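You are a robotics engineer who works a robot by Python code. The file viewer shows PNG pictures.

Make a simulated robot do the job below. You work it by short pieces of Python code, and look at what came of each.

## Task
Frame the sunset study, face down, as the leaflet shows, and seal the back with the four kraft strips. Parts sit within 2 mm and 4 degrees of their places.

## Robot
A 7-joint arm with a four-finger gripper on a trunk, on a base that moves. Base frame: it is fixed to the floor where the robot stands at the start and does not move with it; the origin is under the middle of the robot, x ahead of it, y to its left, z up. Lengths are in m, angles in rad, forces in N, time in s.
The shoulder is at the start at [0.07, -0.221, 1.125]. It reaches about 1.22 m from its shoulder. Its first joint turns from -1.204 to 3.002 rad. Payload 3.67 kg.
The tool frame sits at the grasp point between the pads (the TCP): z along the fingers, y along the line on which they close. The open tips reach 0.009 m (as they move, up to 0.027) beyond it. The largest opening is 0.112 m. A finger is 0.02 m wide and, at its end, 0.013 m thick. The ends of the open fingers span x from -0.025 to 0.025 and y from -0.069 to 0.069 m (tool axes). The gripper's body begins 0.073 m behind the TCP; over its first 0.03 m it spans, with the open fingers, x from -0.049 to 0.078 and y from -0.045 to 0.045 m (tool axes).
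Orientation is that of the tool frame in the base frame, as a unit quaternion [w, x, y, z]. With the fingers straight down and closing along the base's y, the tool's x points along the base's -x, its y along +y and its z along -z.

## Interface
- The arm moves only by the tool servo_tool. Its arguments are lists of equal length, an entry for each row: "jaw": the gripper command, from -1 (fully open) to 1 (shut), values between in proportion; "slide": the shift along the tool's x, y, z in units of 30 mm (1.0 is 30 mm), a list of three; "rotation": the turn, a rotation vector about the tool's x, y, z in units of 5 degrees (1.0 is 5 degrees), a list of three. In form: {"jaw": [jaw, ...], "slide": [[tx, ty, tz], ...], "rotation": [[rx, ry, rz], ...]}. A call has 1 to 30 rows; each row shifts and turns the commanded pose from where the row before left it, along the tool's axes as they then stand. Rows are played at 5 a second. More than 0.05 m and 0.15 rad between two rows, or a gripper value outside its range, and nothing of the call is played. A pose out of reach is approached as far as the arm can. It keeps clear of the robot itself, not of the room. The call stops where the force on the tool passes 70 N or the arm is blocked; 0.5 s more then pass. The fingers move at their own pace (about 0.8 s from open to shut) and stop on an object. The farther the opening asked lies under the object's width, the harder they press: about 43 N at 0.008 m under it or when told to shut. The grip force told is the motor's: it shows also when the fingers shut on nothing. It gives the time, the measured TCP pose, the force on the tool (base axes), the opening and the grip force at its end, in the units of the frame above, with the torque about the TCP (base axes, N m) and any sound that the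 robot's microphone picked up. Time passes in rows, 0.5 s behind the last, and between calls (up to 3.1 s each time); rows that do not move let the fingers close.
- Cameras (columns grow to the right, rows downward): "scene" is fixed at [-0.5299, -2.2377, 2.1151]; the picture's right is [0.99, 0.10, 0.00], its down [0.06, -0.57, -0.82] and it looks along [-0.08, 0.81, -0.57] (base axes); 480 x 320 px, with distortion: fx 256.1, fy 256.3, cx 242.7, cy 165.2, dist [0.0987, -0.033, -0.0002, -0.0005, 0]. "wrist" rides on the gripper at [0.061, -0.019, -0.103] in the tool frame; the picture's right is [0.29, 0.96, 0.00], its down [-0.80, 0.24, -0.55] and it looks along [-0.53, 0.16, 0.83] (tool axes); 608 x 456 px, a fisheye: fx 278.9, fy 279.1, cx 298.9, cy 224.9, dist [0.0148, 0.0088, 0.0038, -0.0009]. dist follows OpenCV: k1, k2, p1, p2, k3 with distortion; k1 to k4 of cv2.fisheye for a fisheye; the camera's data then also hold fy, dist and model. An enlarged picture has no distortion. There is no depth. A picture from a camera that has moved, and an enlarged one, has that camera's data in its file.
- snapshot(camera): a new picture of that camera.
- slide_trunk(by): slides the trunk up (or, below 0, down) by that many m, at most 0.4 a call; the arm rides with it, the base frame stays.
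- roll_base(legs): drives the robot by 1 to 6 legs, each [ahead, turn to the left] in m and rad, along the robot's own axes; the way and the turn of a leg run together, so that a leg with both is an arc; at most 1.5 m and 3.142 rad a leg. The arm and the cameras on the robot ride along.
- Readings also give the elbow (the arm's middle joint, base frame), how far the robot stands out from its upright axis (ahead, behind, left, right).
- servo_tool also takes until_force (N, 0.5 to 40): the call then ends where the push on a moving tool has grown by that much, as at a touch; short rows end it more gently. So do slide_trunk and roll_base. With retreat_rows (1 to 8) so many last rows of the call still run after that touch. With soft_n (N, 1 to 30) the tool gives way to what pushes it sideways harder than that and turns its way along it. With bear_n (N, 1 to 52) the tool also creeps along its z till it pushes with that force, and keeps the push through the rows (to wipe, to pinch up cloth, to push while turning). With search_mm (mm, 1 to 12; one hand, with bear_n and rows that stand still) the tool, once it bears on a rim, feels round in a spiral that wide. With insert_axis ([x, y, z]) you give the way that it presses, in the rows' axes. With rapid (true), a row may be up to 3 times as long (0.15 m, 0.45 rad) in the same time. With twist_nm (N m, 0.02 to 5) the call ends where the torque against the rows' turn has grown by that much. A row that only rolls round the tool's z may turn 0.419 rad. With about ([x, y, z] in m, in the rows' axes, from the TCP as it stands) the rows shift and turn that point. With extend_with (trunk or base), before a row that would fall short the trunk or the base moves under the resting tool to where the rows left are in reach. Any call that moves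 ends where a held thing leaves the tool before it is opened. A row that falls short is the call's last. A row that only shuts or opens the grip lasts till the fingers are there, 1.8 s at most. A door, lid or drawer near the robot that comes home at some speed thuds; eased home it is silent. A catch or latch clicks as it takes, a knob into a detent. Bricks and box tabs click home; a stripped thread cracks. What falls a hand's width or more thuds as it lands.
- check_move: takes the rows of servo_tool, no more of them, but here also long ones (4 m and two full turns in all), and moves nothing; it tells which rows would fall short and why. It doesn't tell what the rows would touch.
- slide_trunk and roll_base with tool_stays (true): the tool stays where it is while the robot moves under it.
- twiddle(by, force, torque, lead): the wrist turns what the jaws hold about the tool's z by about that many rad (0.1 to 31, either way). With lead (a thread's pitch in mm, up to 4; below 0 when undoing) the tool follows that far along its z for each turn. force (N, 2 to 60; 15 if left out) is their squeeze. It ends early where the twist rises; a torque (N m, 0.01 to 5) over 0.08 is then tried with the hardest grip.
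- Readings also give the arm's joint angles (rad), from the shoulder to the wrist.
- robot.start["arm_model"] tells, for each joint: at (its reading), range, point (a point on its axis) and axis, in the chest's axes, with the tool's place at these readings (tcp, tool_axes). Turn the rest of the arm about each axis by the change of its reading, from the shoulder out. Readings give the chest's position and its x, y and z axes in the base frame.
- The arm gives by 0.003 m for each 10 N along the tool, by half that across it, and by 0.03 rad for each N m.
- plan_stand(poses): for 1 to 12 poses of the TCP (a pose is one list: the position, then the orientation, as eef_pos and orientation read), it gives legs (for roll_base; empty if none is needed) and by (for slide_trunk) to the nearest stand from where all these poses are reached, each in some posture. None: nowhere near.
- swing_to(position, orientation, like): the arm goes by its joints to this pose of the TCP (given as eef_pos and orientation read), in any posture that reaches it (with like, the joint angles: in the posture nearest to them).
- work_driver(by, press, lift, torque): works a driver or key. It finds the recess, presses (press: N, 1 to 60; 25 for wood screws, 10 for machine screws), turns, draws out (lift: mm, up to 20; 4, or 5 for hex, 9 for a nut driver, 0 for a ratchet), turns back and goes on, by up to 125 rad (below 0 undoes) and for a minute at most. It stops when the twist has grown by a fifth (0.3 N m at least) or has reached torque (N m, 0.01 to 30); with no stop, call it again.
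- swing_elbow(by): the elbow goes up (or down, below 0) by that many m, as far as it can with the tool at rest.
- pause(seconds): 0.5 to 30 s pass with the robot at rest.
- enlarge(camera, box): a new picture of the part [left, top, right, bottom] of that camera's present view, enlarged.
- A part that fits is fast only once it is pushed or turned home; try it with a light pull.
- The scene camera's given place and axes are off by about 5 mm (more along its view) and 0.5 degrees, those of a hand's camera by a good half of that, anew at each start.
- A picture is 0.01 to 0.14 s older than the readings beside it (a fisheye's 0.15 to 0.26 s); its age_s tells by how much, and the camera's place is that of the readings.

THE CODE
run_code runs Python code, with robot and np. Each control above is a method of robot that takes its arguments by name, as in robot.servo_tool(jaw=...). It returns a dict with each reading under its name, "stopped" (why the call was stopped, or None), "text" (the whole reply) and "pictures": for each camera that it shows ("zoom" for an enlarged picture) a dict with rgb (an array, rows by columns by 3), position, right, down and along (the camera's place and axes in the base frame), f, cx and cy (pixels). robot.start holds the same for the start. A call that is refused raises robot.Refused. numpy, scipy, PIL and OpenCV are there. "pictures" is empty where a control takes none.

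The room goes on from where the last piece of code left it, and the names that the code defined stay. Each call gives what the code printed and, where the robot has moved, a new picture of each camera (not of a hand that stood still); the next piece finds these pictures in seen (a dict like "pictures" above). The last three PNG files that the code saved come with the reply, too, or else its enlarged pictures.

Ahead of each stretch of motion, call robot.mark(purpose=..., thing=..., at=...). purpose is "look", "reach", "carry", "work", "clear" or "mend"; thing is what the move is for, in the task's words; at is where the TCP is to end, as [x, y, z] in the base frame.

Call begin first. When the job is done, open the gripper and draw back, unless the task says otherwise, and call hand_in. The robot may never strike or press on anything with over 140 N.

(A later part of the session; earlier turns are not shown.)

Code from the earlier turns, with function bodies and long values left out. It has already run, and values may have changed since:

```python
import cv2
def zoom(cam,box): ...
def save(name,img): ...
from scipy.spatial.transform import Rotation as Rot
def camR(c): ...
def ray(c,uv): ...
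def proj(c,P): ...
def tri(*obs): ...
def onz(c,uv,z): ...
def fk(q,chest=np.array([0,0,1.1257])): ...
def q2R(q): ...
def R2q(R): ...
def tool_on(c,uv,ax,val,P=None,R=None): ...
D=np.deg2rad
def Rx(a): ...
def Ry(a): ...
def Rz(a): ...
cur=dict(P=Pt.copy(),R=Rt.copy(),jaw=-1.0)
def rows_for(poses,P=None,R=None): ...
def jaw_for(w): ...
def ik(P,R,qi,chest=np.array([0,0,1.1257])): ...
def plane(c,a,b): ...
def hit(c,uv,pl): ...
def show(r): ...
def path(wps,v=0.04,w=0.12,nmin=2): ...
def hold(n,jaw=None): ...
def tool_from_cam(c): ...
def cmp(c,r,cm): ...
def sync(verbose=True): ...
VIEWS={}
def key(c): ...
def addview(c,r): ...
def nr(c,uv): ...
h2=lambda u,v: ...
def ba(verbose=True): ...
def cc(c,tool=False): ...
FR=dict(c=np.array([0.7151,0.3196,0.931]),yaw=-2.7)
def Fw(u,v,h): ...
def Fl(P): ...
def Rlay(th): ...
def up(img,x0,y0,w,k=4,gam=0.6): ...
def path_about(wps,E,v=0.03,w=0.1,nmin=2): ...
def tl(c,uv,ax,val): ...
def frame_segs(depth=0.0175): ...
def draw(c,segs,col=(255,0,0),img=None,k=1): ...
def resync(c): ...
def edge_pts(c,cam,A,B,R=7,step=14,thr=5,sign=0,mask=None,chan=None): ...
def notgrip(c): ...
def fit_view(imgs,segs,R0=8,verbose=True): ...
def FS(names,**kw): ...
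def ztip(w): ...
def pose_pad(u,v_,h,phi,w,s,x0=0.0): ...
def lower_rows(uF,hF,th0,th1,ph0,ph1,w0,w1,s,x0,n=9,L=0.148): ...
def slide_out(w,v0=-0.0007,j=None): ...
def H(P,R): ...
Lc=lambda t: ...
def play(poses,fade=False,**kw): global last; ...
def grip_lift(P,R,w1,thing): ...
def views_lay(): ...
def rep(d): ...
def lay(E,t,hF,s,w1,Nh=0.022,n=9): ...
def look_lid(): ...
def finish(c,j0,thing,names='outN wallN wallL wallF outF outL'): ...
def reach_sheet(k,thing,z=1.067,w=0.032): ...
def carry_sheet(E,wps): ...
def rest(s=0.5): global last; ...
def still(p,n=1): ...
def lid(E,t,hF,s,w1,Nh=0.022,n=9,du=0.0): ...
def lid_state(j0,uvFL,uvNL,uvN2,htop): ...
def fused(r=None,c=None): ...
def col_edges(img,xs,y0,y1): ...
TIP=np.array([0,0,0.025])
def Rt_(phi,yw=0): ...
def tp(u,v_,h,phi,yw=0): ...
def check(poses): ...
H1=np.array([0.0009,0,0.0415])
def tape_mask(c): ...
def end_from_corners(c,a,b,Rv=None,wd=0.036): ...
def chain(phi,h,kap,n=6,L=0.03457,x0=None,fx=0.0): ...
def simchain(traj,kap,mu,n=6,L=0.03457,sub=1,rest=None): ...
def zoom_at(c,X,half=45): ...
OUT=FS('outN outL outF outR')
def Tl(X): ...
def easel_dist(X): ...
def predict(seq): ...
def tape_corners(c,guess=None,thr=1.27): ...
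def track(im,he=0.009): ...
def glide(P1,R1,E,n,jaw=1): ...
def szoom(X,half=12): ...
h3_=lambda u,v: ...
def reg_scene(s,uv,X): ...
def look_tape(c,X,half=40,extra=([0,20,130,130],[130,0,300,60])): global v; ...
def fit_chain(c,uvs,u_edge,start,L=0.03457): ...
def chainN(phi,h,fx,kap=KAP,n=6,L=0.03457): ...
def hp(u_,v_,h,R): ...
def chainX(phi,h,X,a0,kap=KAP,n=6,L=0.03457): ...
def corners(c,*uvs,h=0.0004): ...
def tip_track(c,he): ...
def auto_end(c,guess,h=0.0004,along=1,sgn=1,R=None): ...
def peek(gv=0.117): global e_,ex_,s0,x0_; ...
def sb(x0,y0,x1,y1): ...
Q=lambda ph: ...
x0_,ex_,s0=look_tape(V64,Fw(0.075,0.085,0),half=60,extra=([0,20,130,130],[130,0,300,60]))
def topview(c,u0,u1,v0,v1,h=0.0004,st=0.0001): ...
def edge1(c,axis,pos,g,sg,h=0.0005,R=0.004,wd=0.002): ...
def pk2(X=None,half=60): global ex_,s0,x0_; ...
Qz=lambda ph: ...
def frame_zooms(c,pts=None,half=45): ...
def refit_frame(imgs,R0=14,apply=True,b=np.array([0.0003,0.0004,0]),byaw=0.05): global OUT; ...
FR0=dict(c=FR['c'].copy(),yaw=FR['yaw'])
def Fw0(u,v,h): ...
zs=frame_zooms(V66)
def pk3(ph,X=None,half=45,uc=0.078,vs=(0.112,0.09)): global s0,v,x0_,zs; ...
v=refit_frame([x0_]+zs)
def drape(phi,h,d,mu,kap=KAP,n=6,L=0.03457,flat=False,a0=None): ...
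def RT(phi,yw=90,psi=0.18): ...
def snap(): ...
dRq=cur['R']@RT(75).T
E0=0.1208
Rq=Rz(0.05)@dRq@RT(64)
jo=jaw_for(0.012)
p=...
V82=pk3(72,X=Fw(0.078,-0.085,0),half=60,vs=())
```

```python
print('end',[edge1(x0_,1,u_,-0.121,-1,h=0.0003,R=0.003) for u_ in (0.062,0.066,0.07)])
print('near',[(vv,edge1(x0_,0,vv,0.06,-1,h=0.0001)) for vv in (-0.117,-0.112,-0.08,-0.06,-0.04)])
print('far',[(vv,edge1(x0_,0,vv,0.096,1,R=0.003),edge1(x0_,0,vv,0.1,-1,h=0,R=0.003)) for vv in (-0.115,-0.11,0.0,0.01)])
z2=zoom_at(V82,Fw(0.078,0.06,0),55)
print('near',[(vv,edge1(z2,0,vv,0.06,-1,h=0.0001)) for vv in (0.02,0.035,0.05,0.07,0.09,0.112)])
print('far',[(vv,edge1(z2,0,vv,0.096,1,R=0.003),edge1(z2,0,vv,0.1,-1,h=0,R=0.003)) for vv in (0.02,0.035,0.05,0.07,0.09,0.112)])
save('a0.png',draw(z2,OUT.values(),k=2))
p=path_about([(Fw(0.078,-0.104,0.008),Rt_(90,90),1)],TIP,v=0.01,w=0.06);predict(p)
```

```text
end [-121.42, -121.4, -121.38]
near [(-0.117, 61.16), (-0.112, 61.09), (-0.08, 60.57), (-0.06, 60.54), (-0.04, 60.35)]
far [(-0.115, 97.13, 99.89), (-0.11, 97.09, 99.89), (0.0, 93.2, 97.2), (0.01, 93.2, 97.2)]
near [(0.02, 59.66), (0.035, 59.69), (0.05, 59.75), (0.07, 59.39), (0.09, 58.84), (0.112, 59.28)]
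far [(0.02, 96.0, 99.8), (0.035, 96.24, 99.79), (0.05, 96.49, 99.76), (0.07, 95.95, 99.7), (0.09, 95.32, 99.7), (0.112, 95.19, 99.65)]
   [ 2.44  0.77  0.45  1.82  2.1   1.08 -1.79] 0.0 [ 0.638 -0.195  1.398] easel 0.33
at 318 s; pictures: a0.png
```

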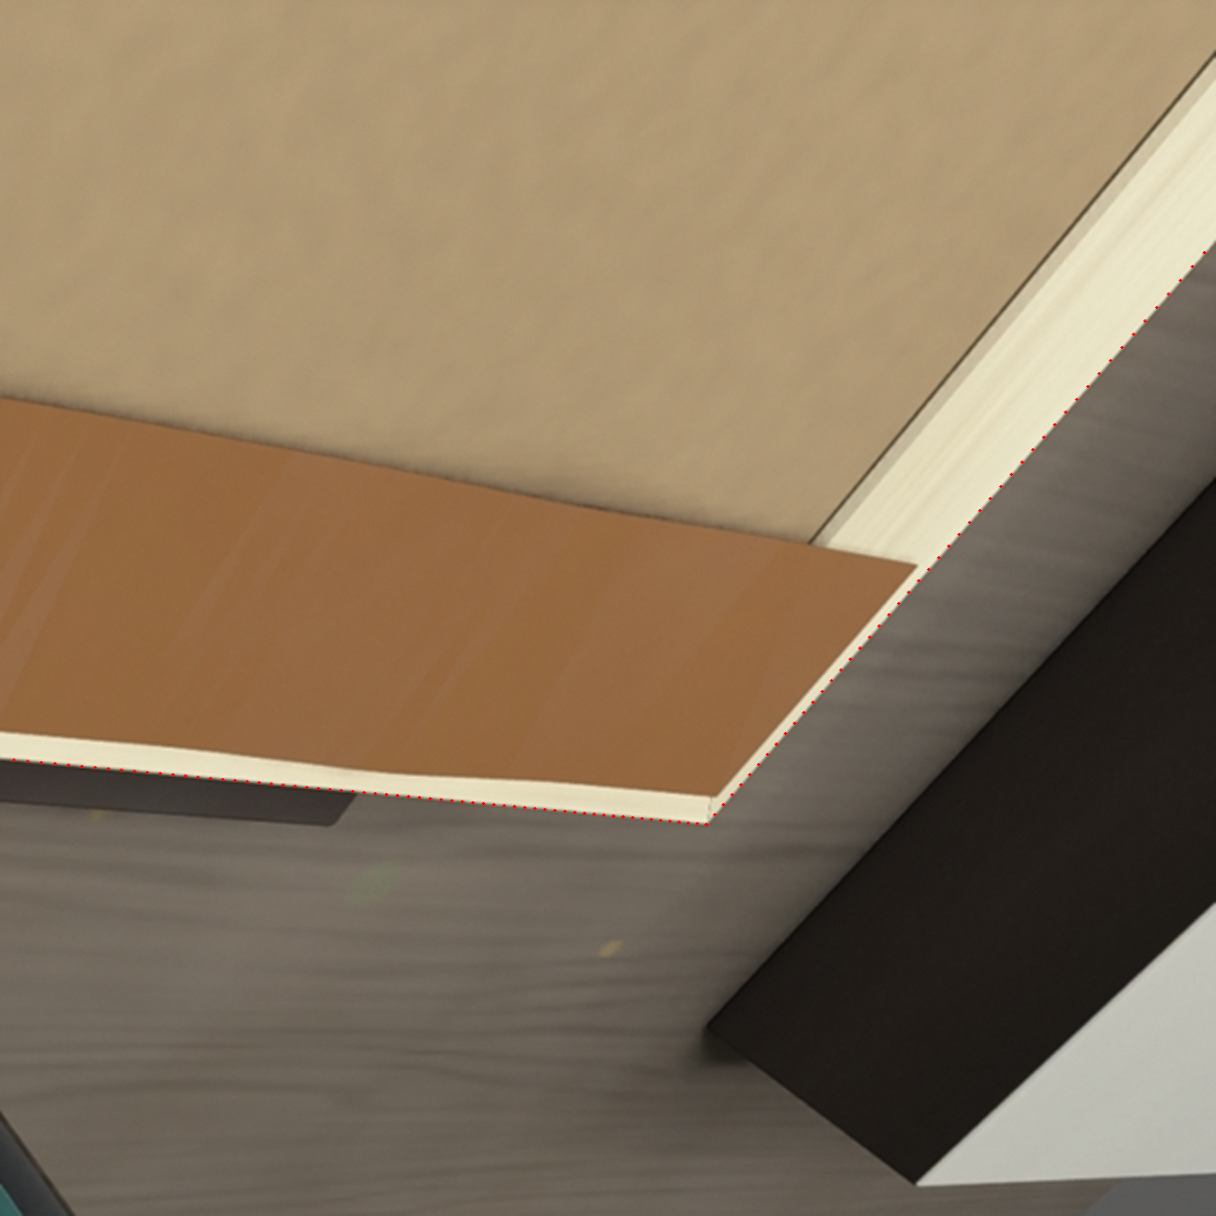

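```python
resync(V82);RP=Rt_(90,90)
robot.mark(purpose='work',thing='long kraft strip',at=[float(x) for x in Fw(0.078,-0.104,0)-RP@TIP])
p=path_about([(Fw(0.078,-0.112,0.018),Rt_(84,90),1),(Fw(0.078,-0.104,0.007),RP,1)],TIP,v=0.008,w=0.07)
play(p)
p=[(Fw(0.078,-0.104,h)-RP@TIP,RP,1) for h in np.arange(0.0055,-0.0071,-0.0015)]
r=play(p,until_force=12)
print(Fl(cur['P']+cur['R']@TIP))
```

```text
t 319.8 pos [0.7851, 0.212, 0.9655] err mm [ 0.1 -0.2  0.2] rot err deg [0.24 0.34 0.29] F [0.5, -0.7, -0.7] T [-0.01, 0.0, -0.03] open 0.0001 grip 35.4 stopped None
   q [2.44, 0.777, 0.454, 1.815, 2.105, 1.084, -1.798] elbow [0.637, -0.1996, 1.3924] chest [0.0006, -0.0006, 1.1224]
    {"joints allow a turn about the tool's z of": [5.236, -1.222]}
t 322.0 pos [0.7853, 0.2134, 0.9592] err mm [0.3 1.2 7.4] rot err deg [0.35 0.22 0.17] F [0.1, -0.8, 2.1] T [-0.01, -0.02, 0.01] open 0.0001 grip 35.3 stopped stopped in row 9: the force on the tool changed by as much as was asked; the commanded pose now lies on the row's line, as far along as the tool got
   q [2.433, 0.778, 0.454, 1.815, 2.098, 1.077, -1.794] elbow [0.6422, -0.1932, 1.3905] chest [0.0004, -0.0006, 1.1223]
    {"joints allow a turn about the tool's z of": [5.236, -1.222], 'stopped in row 9': "the force on the tool changed by as much as was asked; the commanded pose now lies on the row's line, as far along as the tool got"}
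t: 322.0
eef_pos: [0.7853, 0.2134, 0.9592]
orientation: [-0.002, 0.024, 1.0, 0.003]
wrist_force: [0.1, -0.8, 2.1]
ft_torque: [-0.01, -0.02, 0.01]
opening: 0.0001
grip_force: 35.3
joint angles: [2.433, 0.778, 0.454, 1.815, 2.098, 1.077, -1.794]
elbow: [0.6422, -0.1932, 1.3905]
joints allow a turn about the tool's z of: [5.236, -1.222]
trunk travel left (down, up): [-0.571, 0.269]
robot x, y, heading: [-0.0031, 0.0023, 0.736]
stands out: [0.791, 0.28, 0.3, 0.674]
chest position: [0.0004, -0.0006, 1.1223]
chest axes: [[0.7415, 0.6709, -0.0001], [-0.6709, 0.7415, 0.0005], [0.0004, -0.0003, 1.0]]
stopped in row 9: the force on the tool changed by as much as was asked; the commanded pose now lies on the row's line, as far along as the tool got
[ 0.0781 -0.1031  0.0005]
at 322 s; pictures: scene, wrist
```

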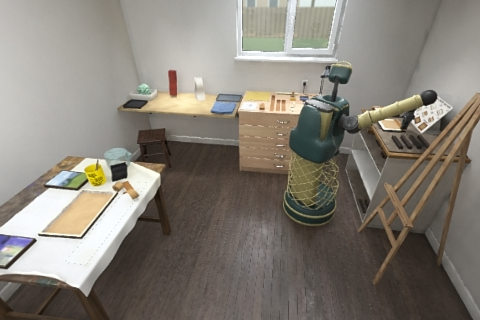

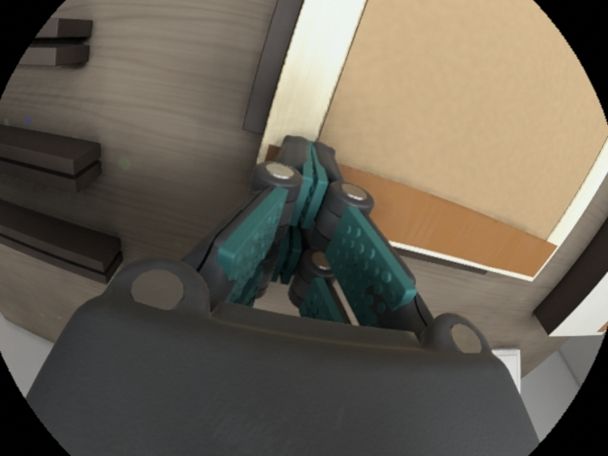

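```python
def quiet(f,*a,**k):
    import io,contextlib
    with contextlib.redirect_stdout(io.StringIO()): return f(*a,**k)
def dab(u1,v1,R,hd=-0.0045,hu=0.007,first=False):
    u0,v0,_=Fl(cur['P']+cur['R']@TIP)
    pts=[(1,hd),(1,hd)] if first else [(0,0.004),(0.1,hu),(0.55,hu+0.001),(0.95,hu),(1,0.003),(1,-0.001),(1,hd)]
    r=quiet(play,[(Fw(u0+(u1-u0)*s,v0+(v1-v0)*s,h)-R@TIP,R,1) for s,h in pts])
    print('dab',round(u1,4),round(v1,4),'t',r['t'],'tip',Fl(np.array(r['eef_pos'])+q2R(r['orientation'])@TIP),'F',r['wrist_force'],'T',r['ft_torque'],r['stopped'],{k:x for k,x in r.items() if 'sound' in k or 'heard' in k});return r
LL=0.242/7
robot.mark(purpose='work',thing='long kraft strip',at=[float(x) for x in Fw(0.078,3*LL,0)-RP@TIP])
dab(0.078,-3*LL,RP,first=True)
for i in (-2,-1): dab(0.078,i*LL,RP)
V83=pk3(90,X=Fw(0.078,-0.085,0),half=70,vs=())
```

```text
dab 0.078 -0.1037 t 322.7 tip [ 0.0781 -0.1027  0.0007] F [0.6, -0.9, 12.5] T [0.02, 0.13, -0.03] None {}
dab 0.078 -0.0691 t 324.3 tip [ 0.0783 -0.0694  0.0009] F [3.7, -2.0, 15.5] T [-0.04, 0.16, 0.0] None {}
dab 0.078 -0.0346 t 325.9 tip [ 0.0806 -0.0361  0.0016] F [2.8, -1.3, 11.9] T [-0.03, 0.16, 0.01] None {}
  fused-cmd mm [ 1.8 -0.8  6.1] deg [-0.2  -0.38  0.12]
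  d mm [-0.83  0.74 -0.84] deg [-0.01 -0.06  0.09] {'outL': (28, 0.0), 'outF': (47, -0.0), 'outR': (51, -0.0)}
  hinge [ 0.0784 -0.0347 -0.0158] rot [-0.23 -0.62  0.31]
Traceback (most recent call last):
  File "code149", line 13, in <module>
    V83=pk3(90,X=Fw(0.078,-0.085,0),half=70,vs=())
  File "code126", line 8, in pk3
    print('  hinge',Tl(H1),'rot',np.rad2deg(Rot.from_matrix(v['Re']@RT(ph).T).as_rotvec()).round(2));auto_end(x0_,(uc,0.12))
                                                                                                     ~~~~~~~~^^^^^^^^^^^^^^^
  File "code100", line 15, in auto_end
    ie=int((e1+e2)/2);p=gch[:,ie-10:ie-4].mean(1)
ValueError: cannot convert float NaN to integer
at 326 s; pictures: scene, wrist, 732_zoom.png, 733_zoom.png, 734_zoom.png
```

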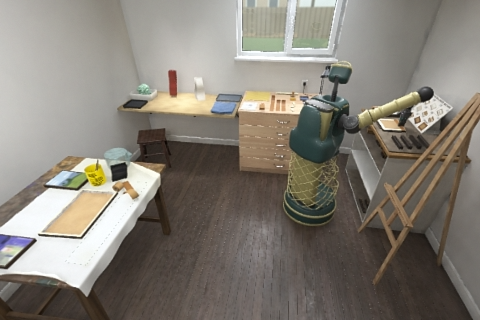

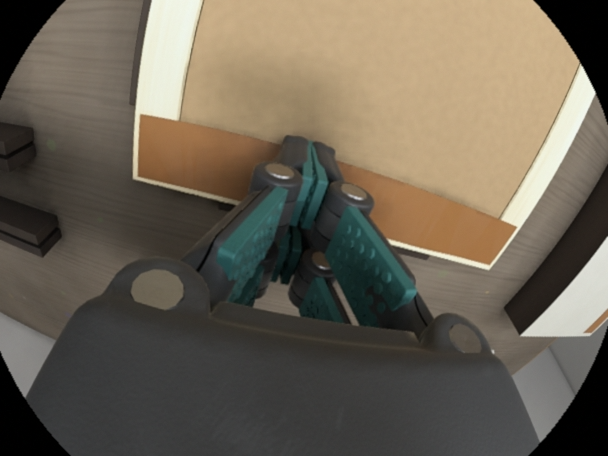

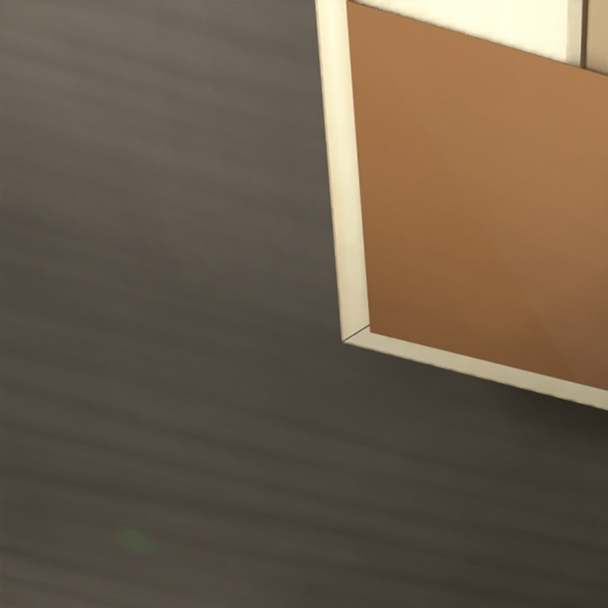

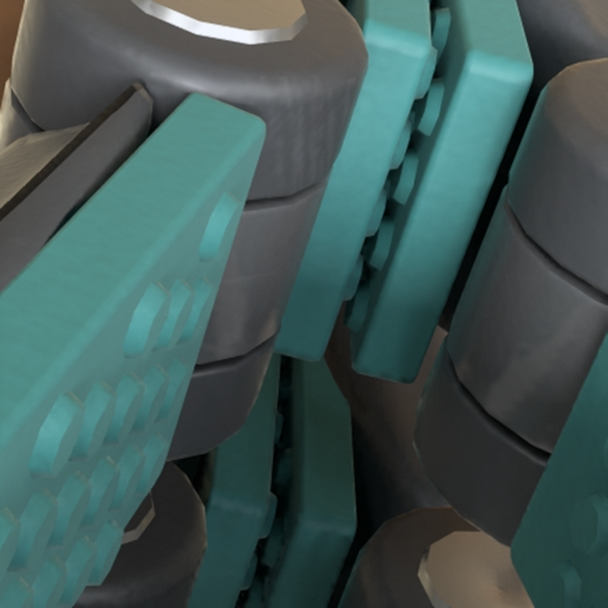

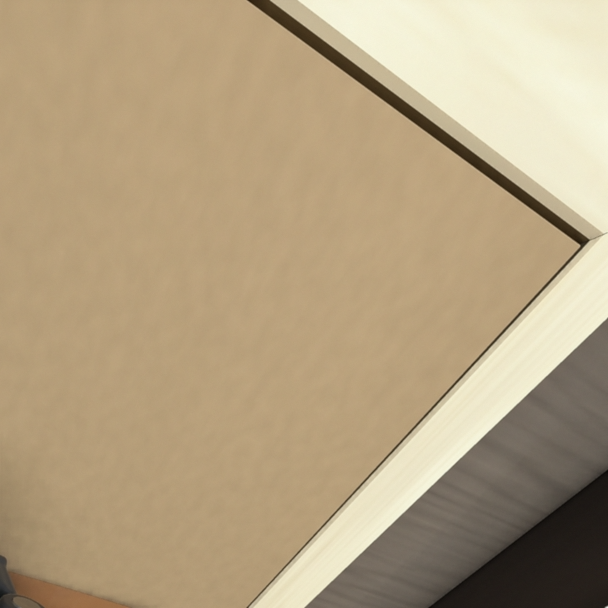

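```python
print('end',[edge1(x0_,1,u_,-0.121,-1,h=0.0005,R=0.003) for u_ in (0.064,0.078,0.092)],edge1(x0_,1,0.078,-0.125,1,h=0,R=0.002))
print('near',[(vv,edge1(x0_,0,vv,0.06,-1,h=0.0001)) for vv in (-0.117,-0.108)],'far',[(vv,edge1(x0_,0,vv,0.096,1,R=0.003),edge1(x0_,0,vv,0.1,-1,h=0,R=0.003)) for vv in (-0.115,-0.1,-0.08)])
for i in (0,1,2,3): dab(0.078,i*LL,RP,hd=-0.0055)
def pk4(X,half=60,name='a0.png'):
    global x0_,zs,v
    c=snap();x0_=zoom_at(c,X,half);zs=frame_zooms(c);v=refit_frame([x0_]+zs,apply=False);save(name,draw(x0_,OUT.values(),k=2));return c
V84=pk4(Fw(0.078,0.03,0),75)
print('far',[(vv,edge1(x0_,0,vv,0.096,1,R=0.003),edge1(x0_,0,vv,0.1,-1,h=0,R=0.003)) for vv in (-0.02,0,0.02,0.035,0.05,0.06)])
```

```text
end [-121.67, -121.56, -121.45] -124.84
near [(-0.117, 61.0), (-0.108, 60.96)] far [(-0.115, 97.18, 99.77), (-0.1, 96.97, 99.8), (-0.08, 96.76, 99.78)]
dab 0.078 0.0 t 327.6 tip [ 0.0793 -0.0011  0.0007] F [2.9, -1.2, 14.4] T [-0.02, 0.16, 0.01] None {}
dab 0.078 0.0346 t 329.3 tip [0.0772 0.034  0.0017] F [-0.3, -0.7, 14.9] T [0.02, 0.14, 0.01] None {}
dab 0.078 0.0691 t 330.8 tip [0.0794 0.0679 0.0009] F [-0.4, -2.0, 14.5] T [-0.05, 0.23, -0.01] None {}
dab 0.078 0.1037 t 332.5 tip [0.0776 0.1045 0.0005] F [-0.3, -1.5, 13.4] T [0.0, 0.12, 0.03] None {}
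  fused-cmd mm [-0.3  1.9  6.1] deg [-0.07 -0.2   0.09]
  d mm [-0.86  0.04 -0.  ] deg [-0.    0.    0.14] {'outF': (88, 0.01)}
far [(-0.02, 96.32, 99.82), (0, 96.15, 99.8), (0.02, 96.02, 99.8), (0.035, 96.14, 99.8), (0.05, 96.25, 99.83), (0.06, 96.07, 99.81)]
at 333 s; pictures: scene, wrist, a0.png
```

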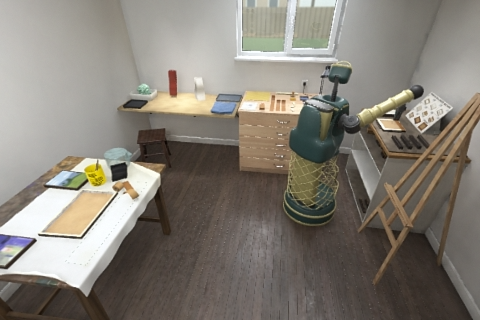

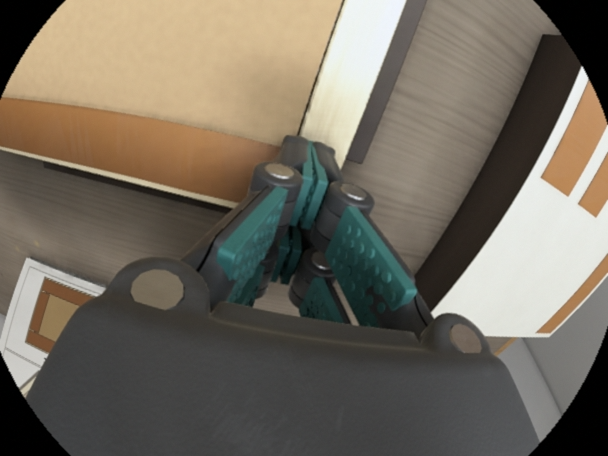

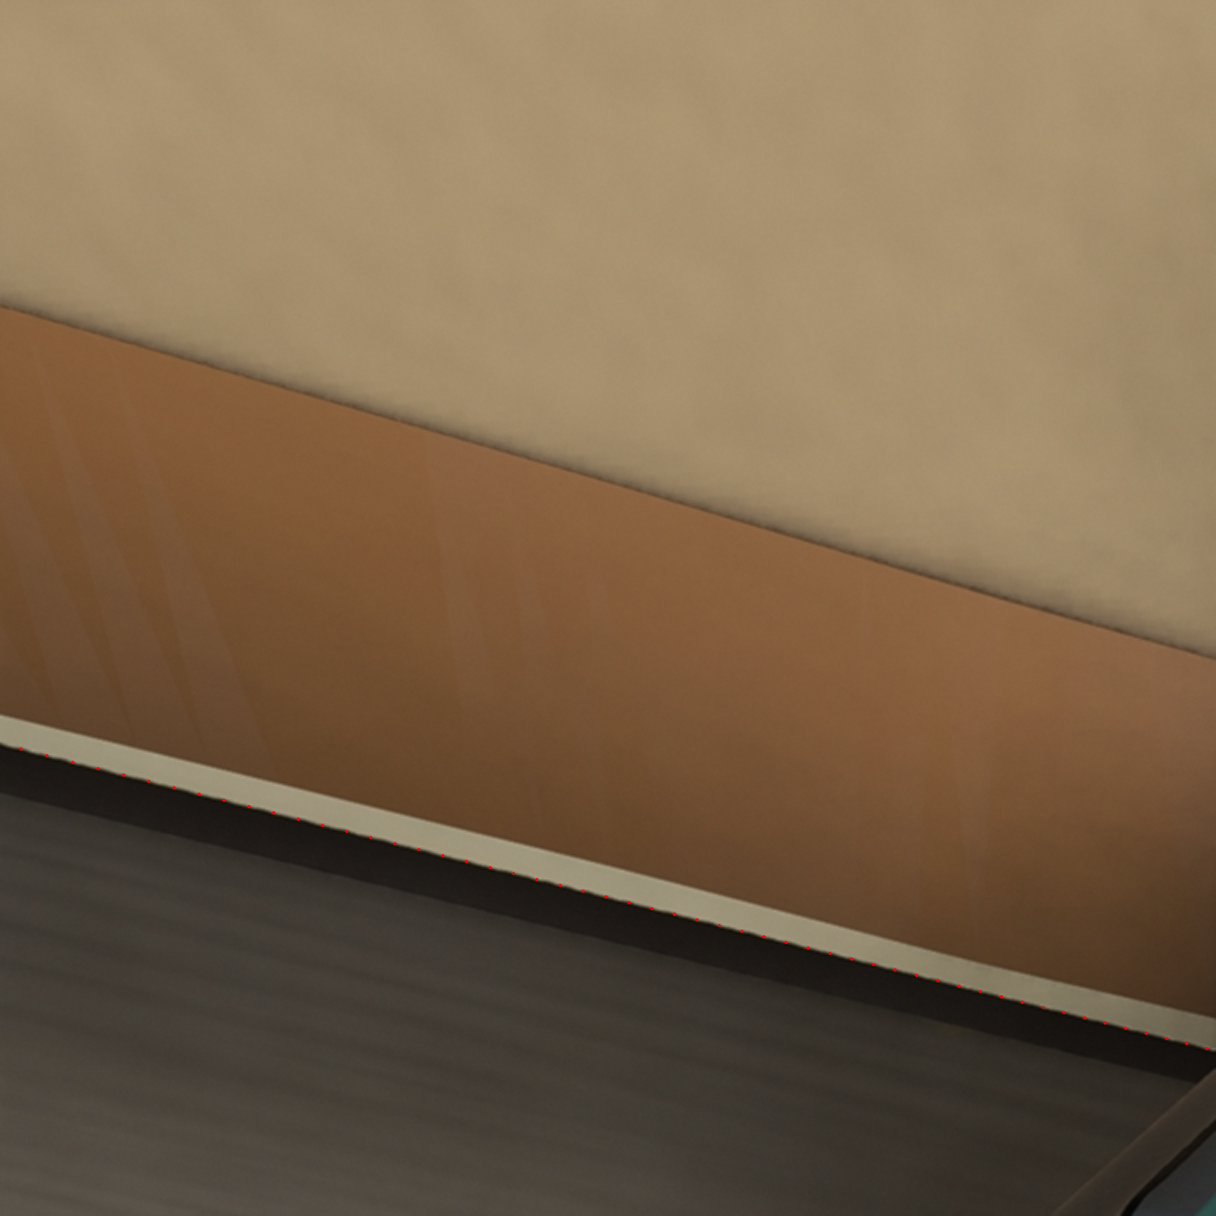

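```python
def Fl0(P): return (np.array(P)-FR0['c'])@Rz(FR0['yaw'])
def RL(ph,yw=0): return Rz(FR0['yaw']-FR['yaw'])@Rt_(ph,yw)
robot.mark(purpose='work',thing='long kraft strip',at=[float(x) for x in Fw(0.078,0.05,0)-RP@TIP])
dab(0.078,0.05,RP,hd=-0.0065)
vs=0.4042;j=jaw_for(0.026)
W=[(Fw(0.078,0.05,0.018),RP,1),(Fw(0.03,0.13,0.075),RL(78,68),0.8),(Fw0(-0.075,0.27,0.085),RL(50,28),j),(Fw0(-0.12,0.375,0.05),RL(28,5),j),(Fw0(-0.112,vs,0.024),RL(20),j)]
p=path_about(W,TIP,v=0.03,w=0.11);print(len(p))
for k_ in (6,12,len(p)): predict(p[:k_])
check(p)
```

```text
dab 0.078 0.05 t 334.2 tip [0.0779 0.052  0.0008] F [0.1, 1.4, 18.3] T [0.04, 0.22, -0.05] None {}
23
   [ 2.33  0.46  0.62  1.59  2.26  0.94 -1.35] 0.0 [ 0.613 -0.03   1.432] easel 0.501
   [ 2.5   0.02  0.38  1.72  2.17  0.48 -0.45] 0.0 [0.449 0.111 1.523] easel 0.693
   [ 2.03 -0.4   0.53  1.14  1.48  1.4   0.64] 0.0 [0.376 0.338 1.307] easel 0.883
every row is in reach
at 334 s; pictures: scene, wrist
```

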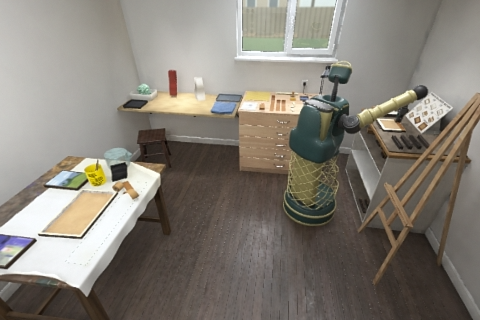

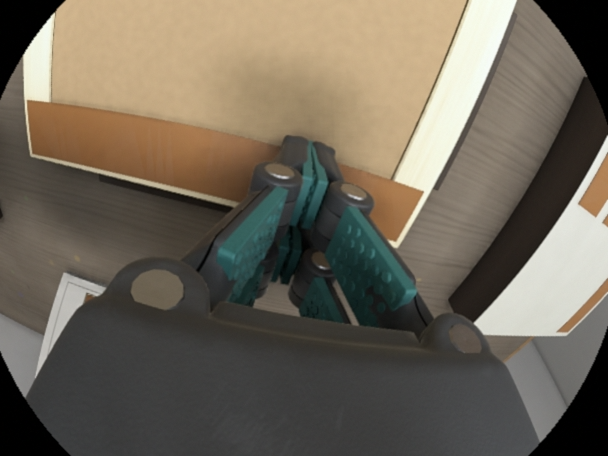

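```python
robot.mark(purpose='reach',thing='long kraft strip',at=[float(x) for x in Fw0(-0.0764,vs,0.0238)-RL(15)@TIP])
r=play(still(p,2),fade=True);V85=snap()
t0=zoom('wrist',[215,90,385,260]);t1=zoom('wrist',[240,0,440,140])
segs=[(Fw0(-0.095,vs+s,0.017),Fw0(-0.0604,vs+s,0.0195)) for s in (-0.018,0.018)]+[(Fw0(-0.0604,vs+s,0.0195),Fw0(0.147,vs+s,0.0195)) for s in (-0.018,0.018)]+[(Fw0(-0.095,vs-0.018,0.017),Fw0(-0.095,vs+0.018,0.017))]
save('a0.png',np.hstack([draw(t0,segs),draw(t1,segs)]))
w_=VIEWS[key(V85)];print(Fl0(w_['P']+w_['R']@TIP))
```

```text
t 342.4 pos [0.5997, 0.7298, 0.963] err mm [ 1.5 -0.3 -2.9] rot err deg [-0.2  -0.19  0.31] F [-0.9, -0.4, 1.3] T [0.02, 0.01, -0.01] open 0.0252 grip 0.2 stopped None
   q [1.855, -0.204, 0.909, 1.145, 1.065, 1.665, 0.555] elbow [0.4706, 0.3054, 1.2423] chest [0.0005, 0.0005, 1.1231]
    {'mean force': [0.1, -0.21, 0.22], "joints allow a turn about the tool's z of": [3.316, -3.491]}
  fused-cmd mm [ 0.8 -0.5 -2.3] deg [-0.14 -0.12  0.27]
[-0.1112  0.4038  0.0218]
at 342 s; pictures: scene, wrist, a0.png
```

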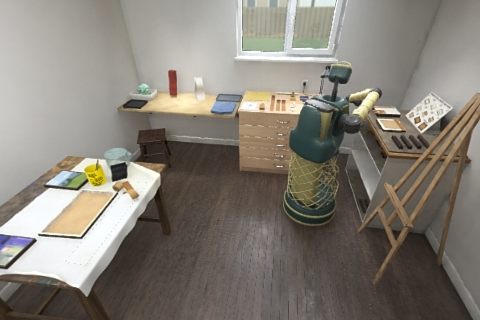

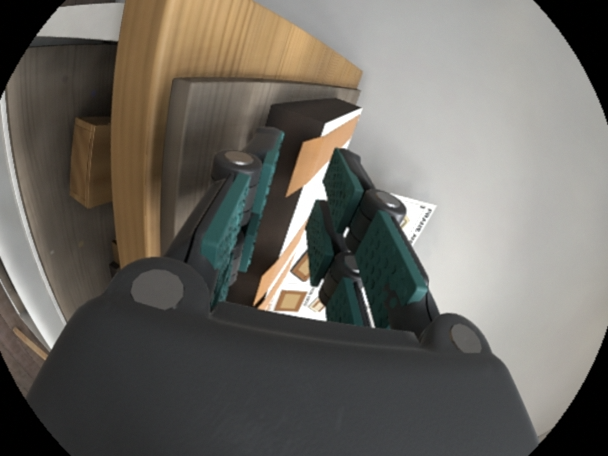

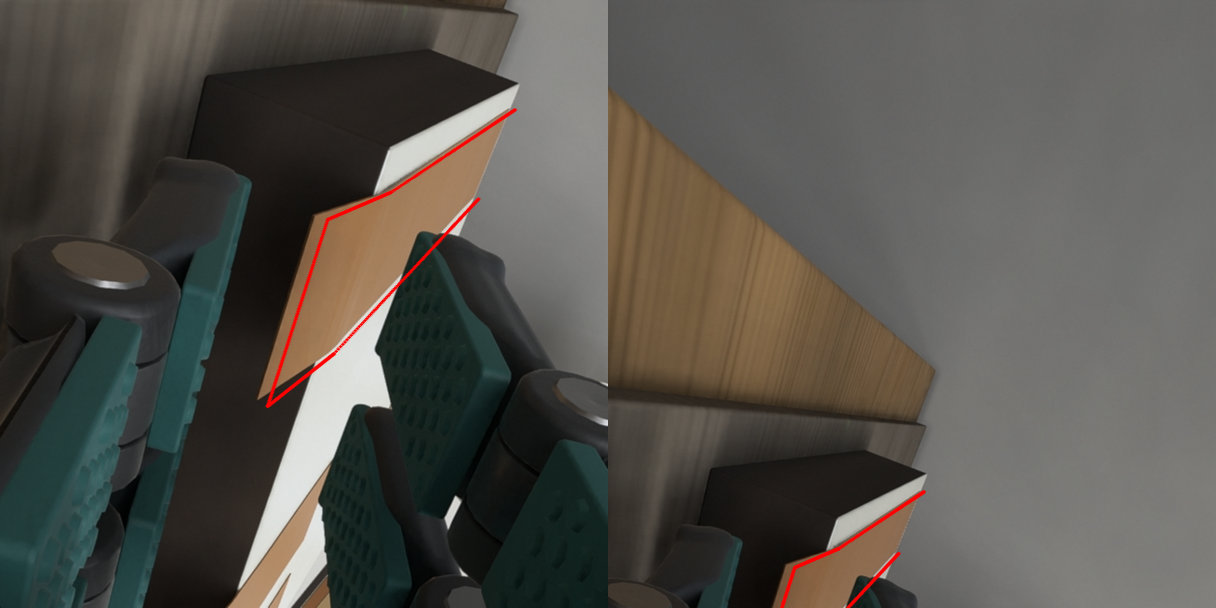

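```python
resync(V85);vs=0.4046
p=path_about([(Fw0(-0.098,vs,0.0230),RL(17),j),(Fw0(-0.0764,vs,0.0236),RL(15),j)],TIP,v=0.011,w=0.05)
r=play(still(p,2));V86=snap()
t0=zoom('wrist',[215,90,385,260])
segs=[(Fw0(-0.095,vs+s,0.0152),Fw0(-0.0604,vs+s,0.0192)) for s in (-0.018,0.018)]+[(Fw0(-0.0604,vs+s,0.0192),Fw0(0.147,vs+s,0.0192)) for s in (-0.018,0.018)]+[(Fw0(-0.095,vs-0.018,0.0152),Fw0(-0.095,vs+0.018,0.0152))]
save('a0.png',draw(t0,segs,k=2))
w_=VIEWS[key(V86)];print(Fl0(w_['P']+w_['R']@TIP),Fl0(w_['P']+w_['R']@H1))
```

```text
t 343.9 pos [0.633, 0.7293, 0.9646] err mm [-0.1  0.4  1.2] rot err deg [ 0.08 -0.06 -0.18] F [-0.8, 0.0, 0.3] T [0.0, 0.0, -0.02] open 0.0252 grip 0.0 stopped None
   q [1.841, -0.208, 0.852, 1.103, 1.012, 1.653, 0.557] elbow [0.4752, 0.3121, 1.2356] chest [0.0003, 0.0005, 1.1231]
    {'mean force': [0.0, 0.07, -0.02], "joints allow a turn about the tool's z of": [3.316, -3.491]}
  fused-cmd mm [-0.2  0.2  0.7] deg [ 0.16  0.   -0.25]
[-0.0766  0.4047  0.0243] [-0.0606  0.4056  0.02  ]
at 344 s; pictures: scene, wrist, a0.png
```

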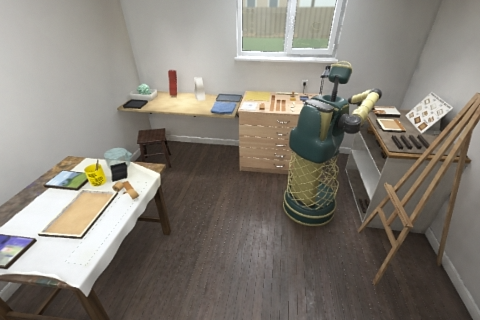

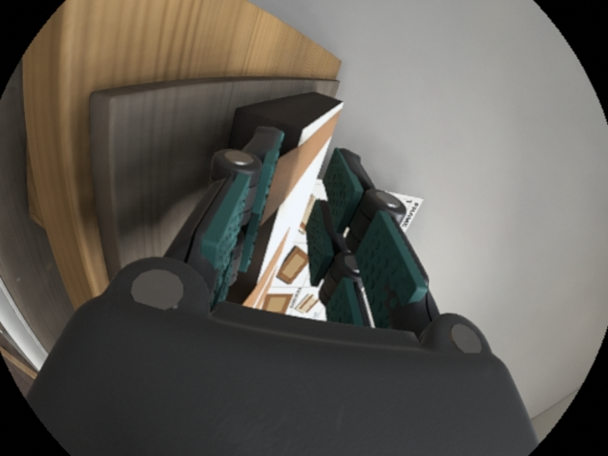

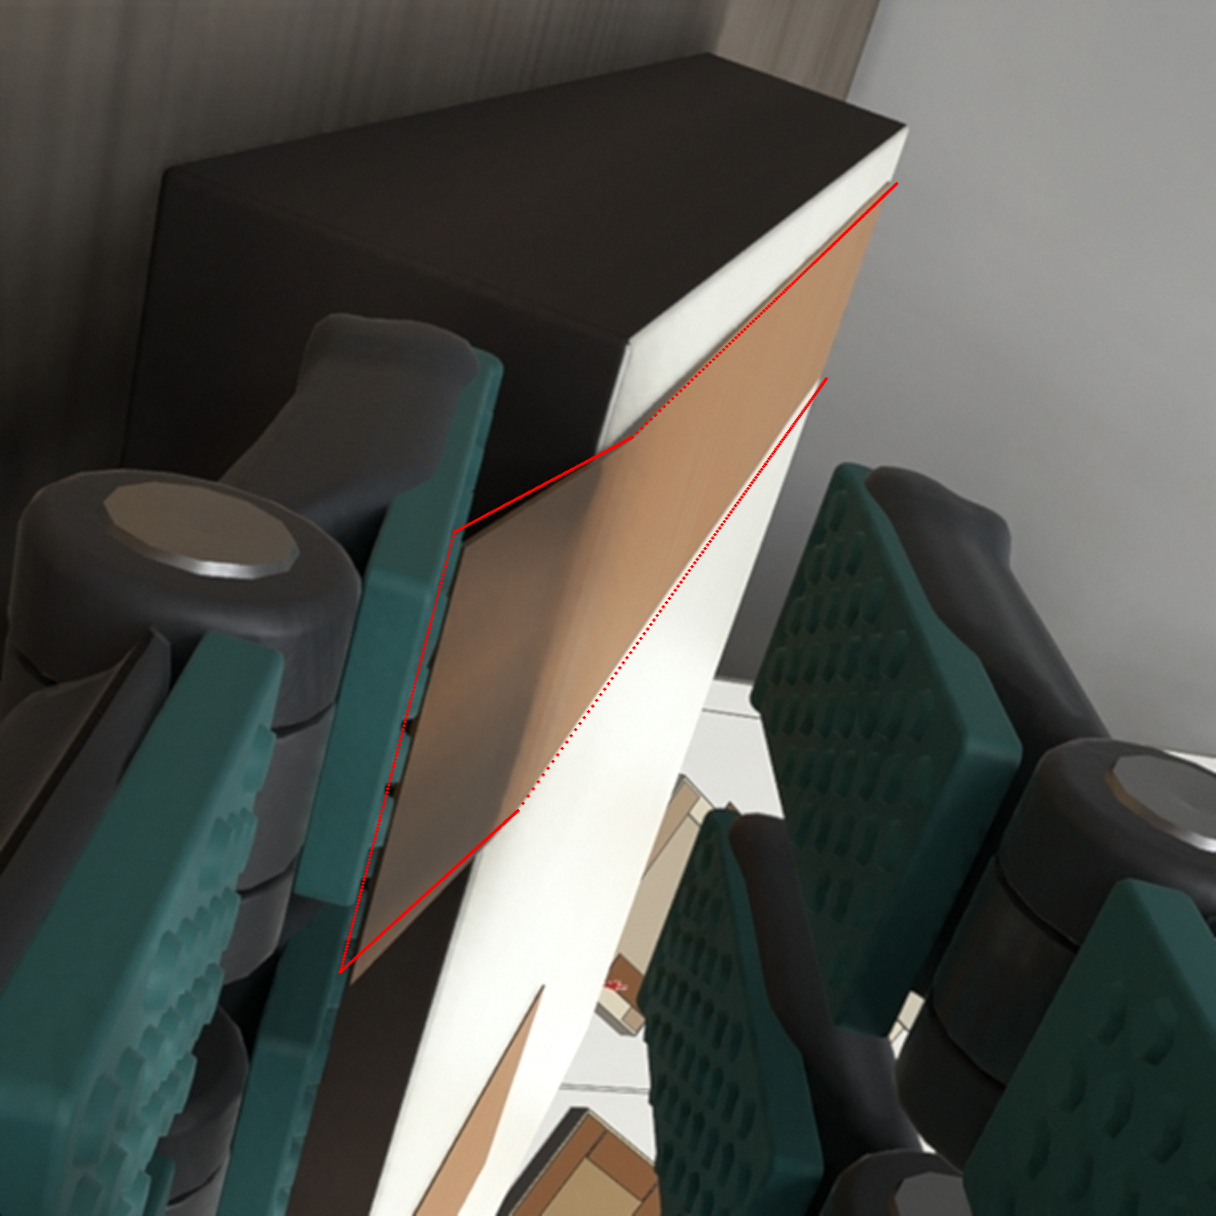

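```python
resync(V86);vs=0.4047;H1=np.array([0.0,0,0.0415])
P,R=cur['P'].copy(),cur['R'].copy()
r=play([(P,R,jaw_for(0.014)),(P,R,1),(P,R,1),(P,R,1),(P,R,1)])
V87=snap();u0=zoom('wrist',[265,95,365,215]);w_=VIEWS[key(V87)];print(Fl0(w_['P']+w_['R']@H1),np.rad2deg(Rot.from_matrix(w_['R']@RL(15).T).as_rotvec()))
def RL2(ph,yw=0): return RL(ph,yw)@Ry(-0.25)
robot.mark(purpose='carry',thing='long kraft strip',at=[float(x) for x in hp(-0.078,-0.072,0.034,RT(64))[0]])
W=[(Fw0(-0.0258-0.0346*np.cos(D(a)),vs,0.0192+0.0346*np.sin(D(a))),RL2(ph),1) for a,ph in [(19,22),(38,30),(55,36)]]+[(Fw0(-0.012,vs,0.092),RL2(45),1)]
W2=[(Fw0(0.092,vs,0.19),RL2(55),1),(Fw0(0.113,vs,0.222),RL2(58),1),(Fw0(0.113,vs,0.245),RL2(60),1)]
check(W+W2)
r=play(path_about(W,H1,v=0.0048,w=0.06),until_force=14);V88=snap()
s_=zoom('scene',[372,92,417,122]);save('a0.png',u0['rgb']);save('a1.png',cv2.resize(s_['rgb'],None,fx=2,fy=2,interpolation=cv2.INTER_CUBIC))
```

```text
t 345.5 pos [0.6326, 0.7272, 0.9659] err mm [-0.3 -1.9  1.8] rot err deg [-0.19  0.06  0.09] F [-0.6, -0.8, -0.5] T [-0.08, -0.01, -0.01] open 0.0005 grip 37.5 stopped None
   q [1.843, -0.206, 0.853, 1.105, 1.012, 1.653, 0.555] elbow [0.4769, 0.3109, 1.2369] chest [0.0002, 0.0004, 1.1231]
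    {'mean force': [-0.47, -0.33, 0.18], "joints allow a turn about the tool's z of": [3.316, -3.491]}
  fused-cmd mm [-0.  -0.4  1.1] deg [-0.07  0.04  0.02]
[-0.0606  0.4042  0.0211] [ 0.0863  0.0397 -0.2364]
would fall short: row 6, 7 (row 6: the arm is stretched; short by 0.026 m and 0.035 rad; the last pose is in reach with the trunk moved by 0.15 m; with extend_with the robot looks for a place from which the rows are in reach)
t 351.3 pos [0.6908, 0.7258, 1.0544] err mm [-1.4 -0.5 -0.2] rot err deg [-0.09 -0.08  0.16] F [0.3, 2.1, 0.2] T [0.1, -0.02, 0.1] open 0.0005 grip 37.0 stopped None
   q [1.895, -0.04, 1.126, 0.976, 1.323, 1.527, 0.192] elbow [0.5326, 0.2573, 1.2729] chest [0.0004, 0.0006, 1.1231]
    {"joints allow a turn about the tool's z of": [2.793, -3.142]}
  fused-cmd mm [-0.9 -0.5 -0. ] deg [0.01 0.06 0.16]
at 351 s; pictures: scene, wrist, a0.png, a1.png
```

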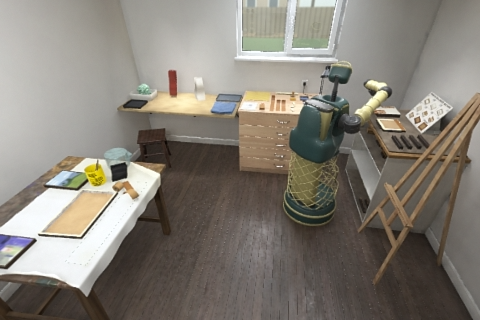

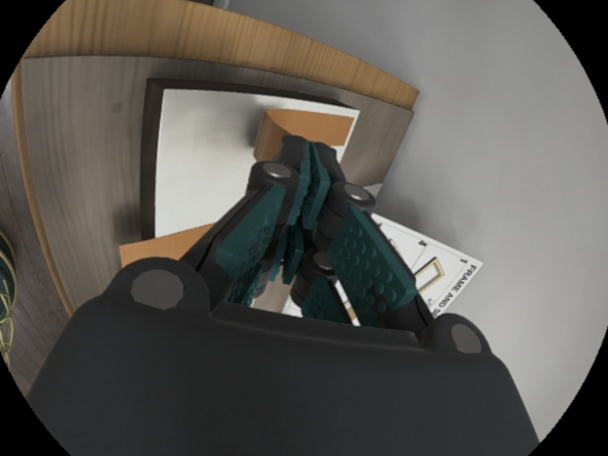

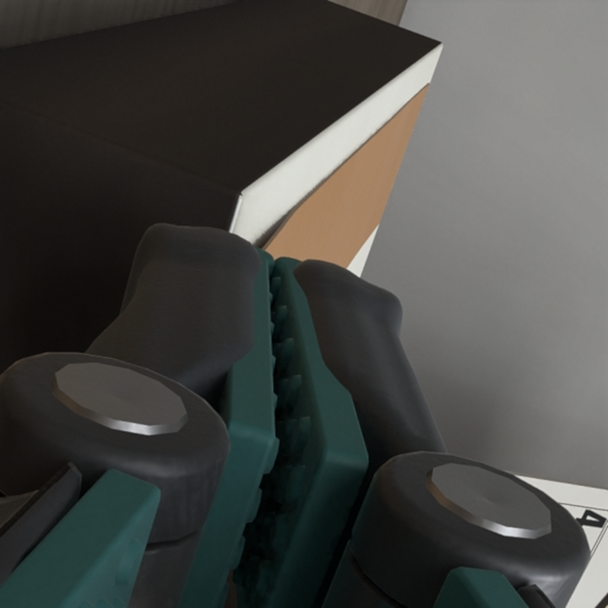

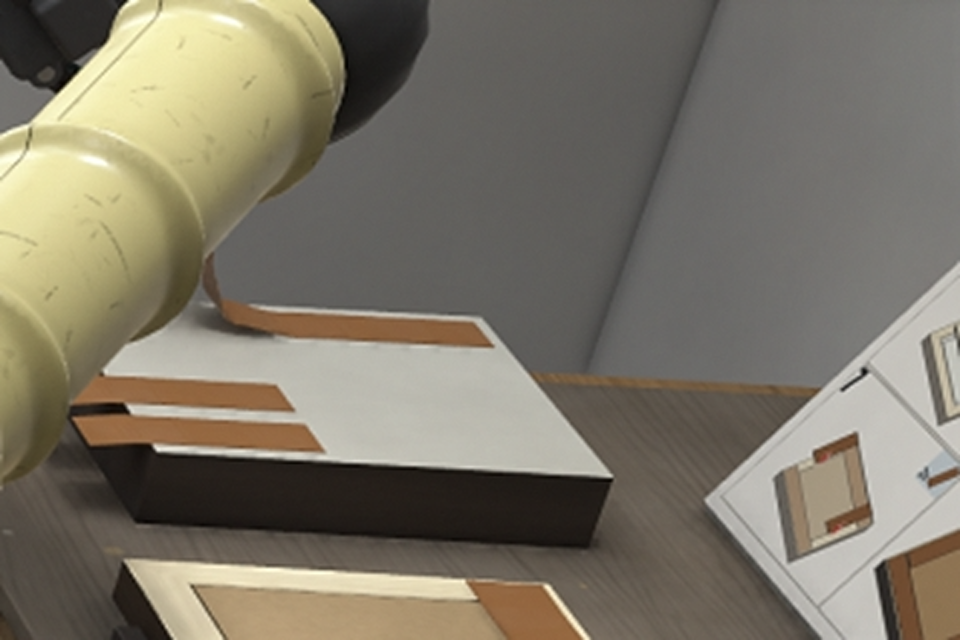

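```python
vs=0.4051
W2=[(Fw0(0.085,vs,0.188),RL2(45),1),(Fw0(0.097,vs,0.218),RL2(44),1),(Fw0(0.095,vs-0.002,0.24),RL2(44),1)]
def RT(phi,yw=90,psi=-0.25): return Rt_(phi,yw)@Ry(psi)
W3=[(Fw0(0.04,0.30,0.252),RL2(56,38),1),(Fw(-0.035,0.19,0.245),RT(72,82),1),(Fw(-0.052,0.16,0.212),RT(76),1)]
check(W2+W3)
for k_ in (1,3,4,6): predict((W2+W3)[:k_])
predict(W2+W3+[hp(-0.078,0.07,0.19,RT(78)),hp(-0.078,-0.02,0.1,RT(70)),hp(-0.078,-0.072,0.034,RT(64))])
```

```text
every row is in reach
   [ 1.87 -0.07  1.13  0.61  1.33  1.45 -0.12] 0.0 [0.524 0.268 1.261] easel 0.771
   [ 1.89 -0.1   1.14  0.51  1.34  1.46 -0.21] 0.0 [0.508 0.276 1.275] easel 0.784
   [ 2.01  0.38  1.32  1.27  1.48  1.3  -0.54] 0.0 [0.643 0.068 1.33 ] easel 0.575
   [ 1.94  0.63  1.49  1.59  1.83  1.47 -1.39] 0.0 [ 0.692 -0.045  1.284] easel 0.456
   [ 1.84  1.24  1.44  2.25  1.61  1.18 -1.33] 0.0 [ 0.668 -0.342  1.176] easel 0.146
at 351 s; pictures: scene, wrist
```

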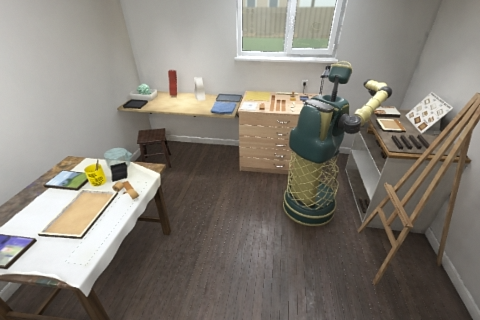

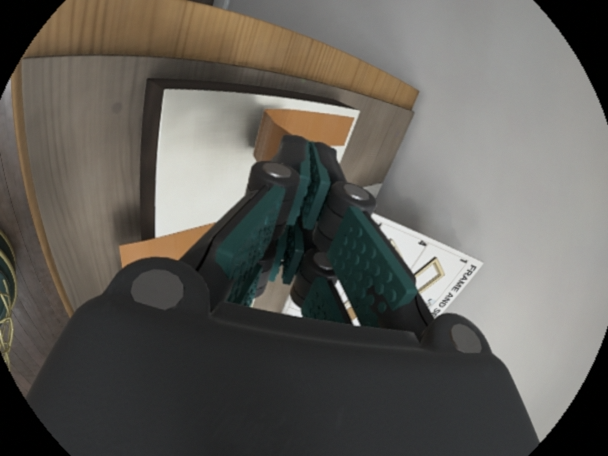

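```python
r=play(path_about(W2,H1,v=0.009,w=0.06));V89=snap()
s_=zoom('scene',[372,72,447,122]);save('a1.png',cv2.resize(s_['rgb'],None,fx=2,fy=2,interpolation=cv2.INTER_CUBIC))
```

```text
t 356.4 pos [0.7961, 0.718, 1.2024] err mm [-2.4 -1.7  0.3] rot err deg [-0.05 -0.06 -0.1 ] F [-0.4, 0.6, 0.6] T [0.0, 0.01, 0.01] open 0.0005 grip 37.1 stopped None
   q [1.946, -0.094, 1.148, 0.579, 1.358, 1.51, -0.176] elbow [0.5023, 0.2707, 1.2972] chest [0.0004, 0.0005, 1.1231]
    {"joints allow a turn about the tool's z of": [3.142, -2.793]}
  fused-cmd mm [-2.1 -1.1  0.5] deg [-0.06 -0.01 -0.14]
at 356 s; pictures: scene, wrist, a1.png
```

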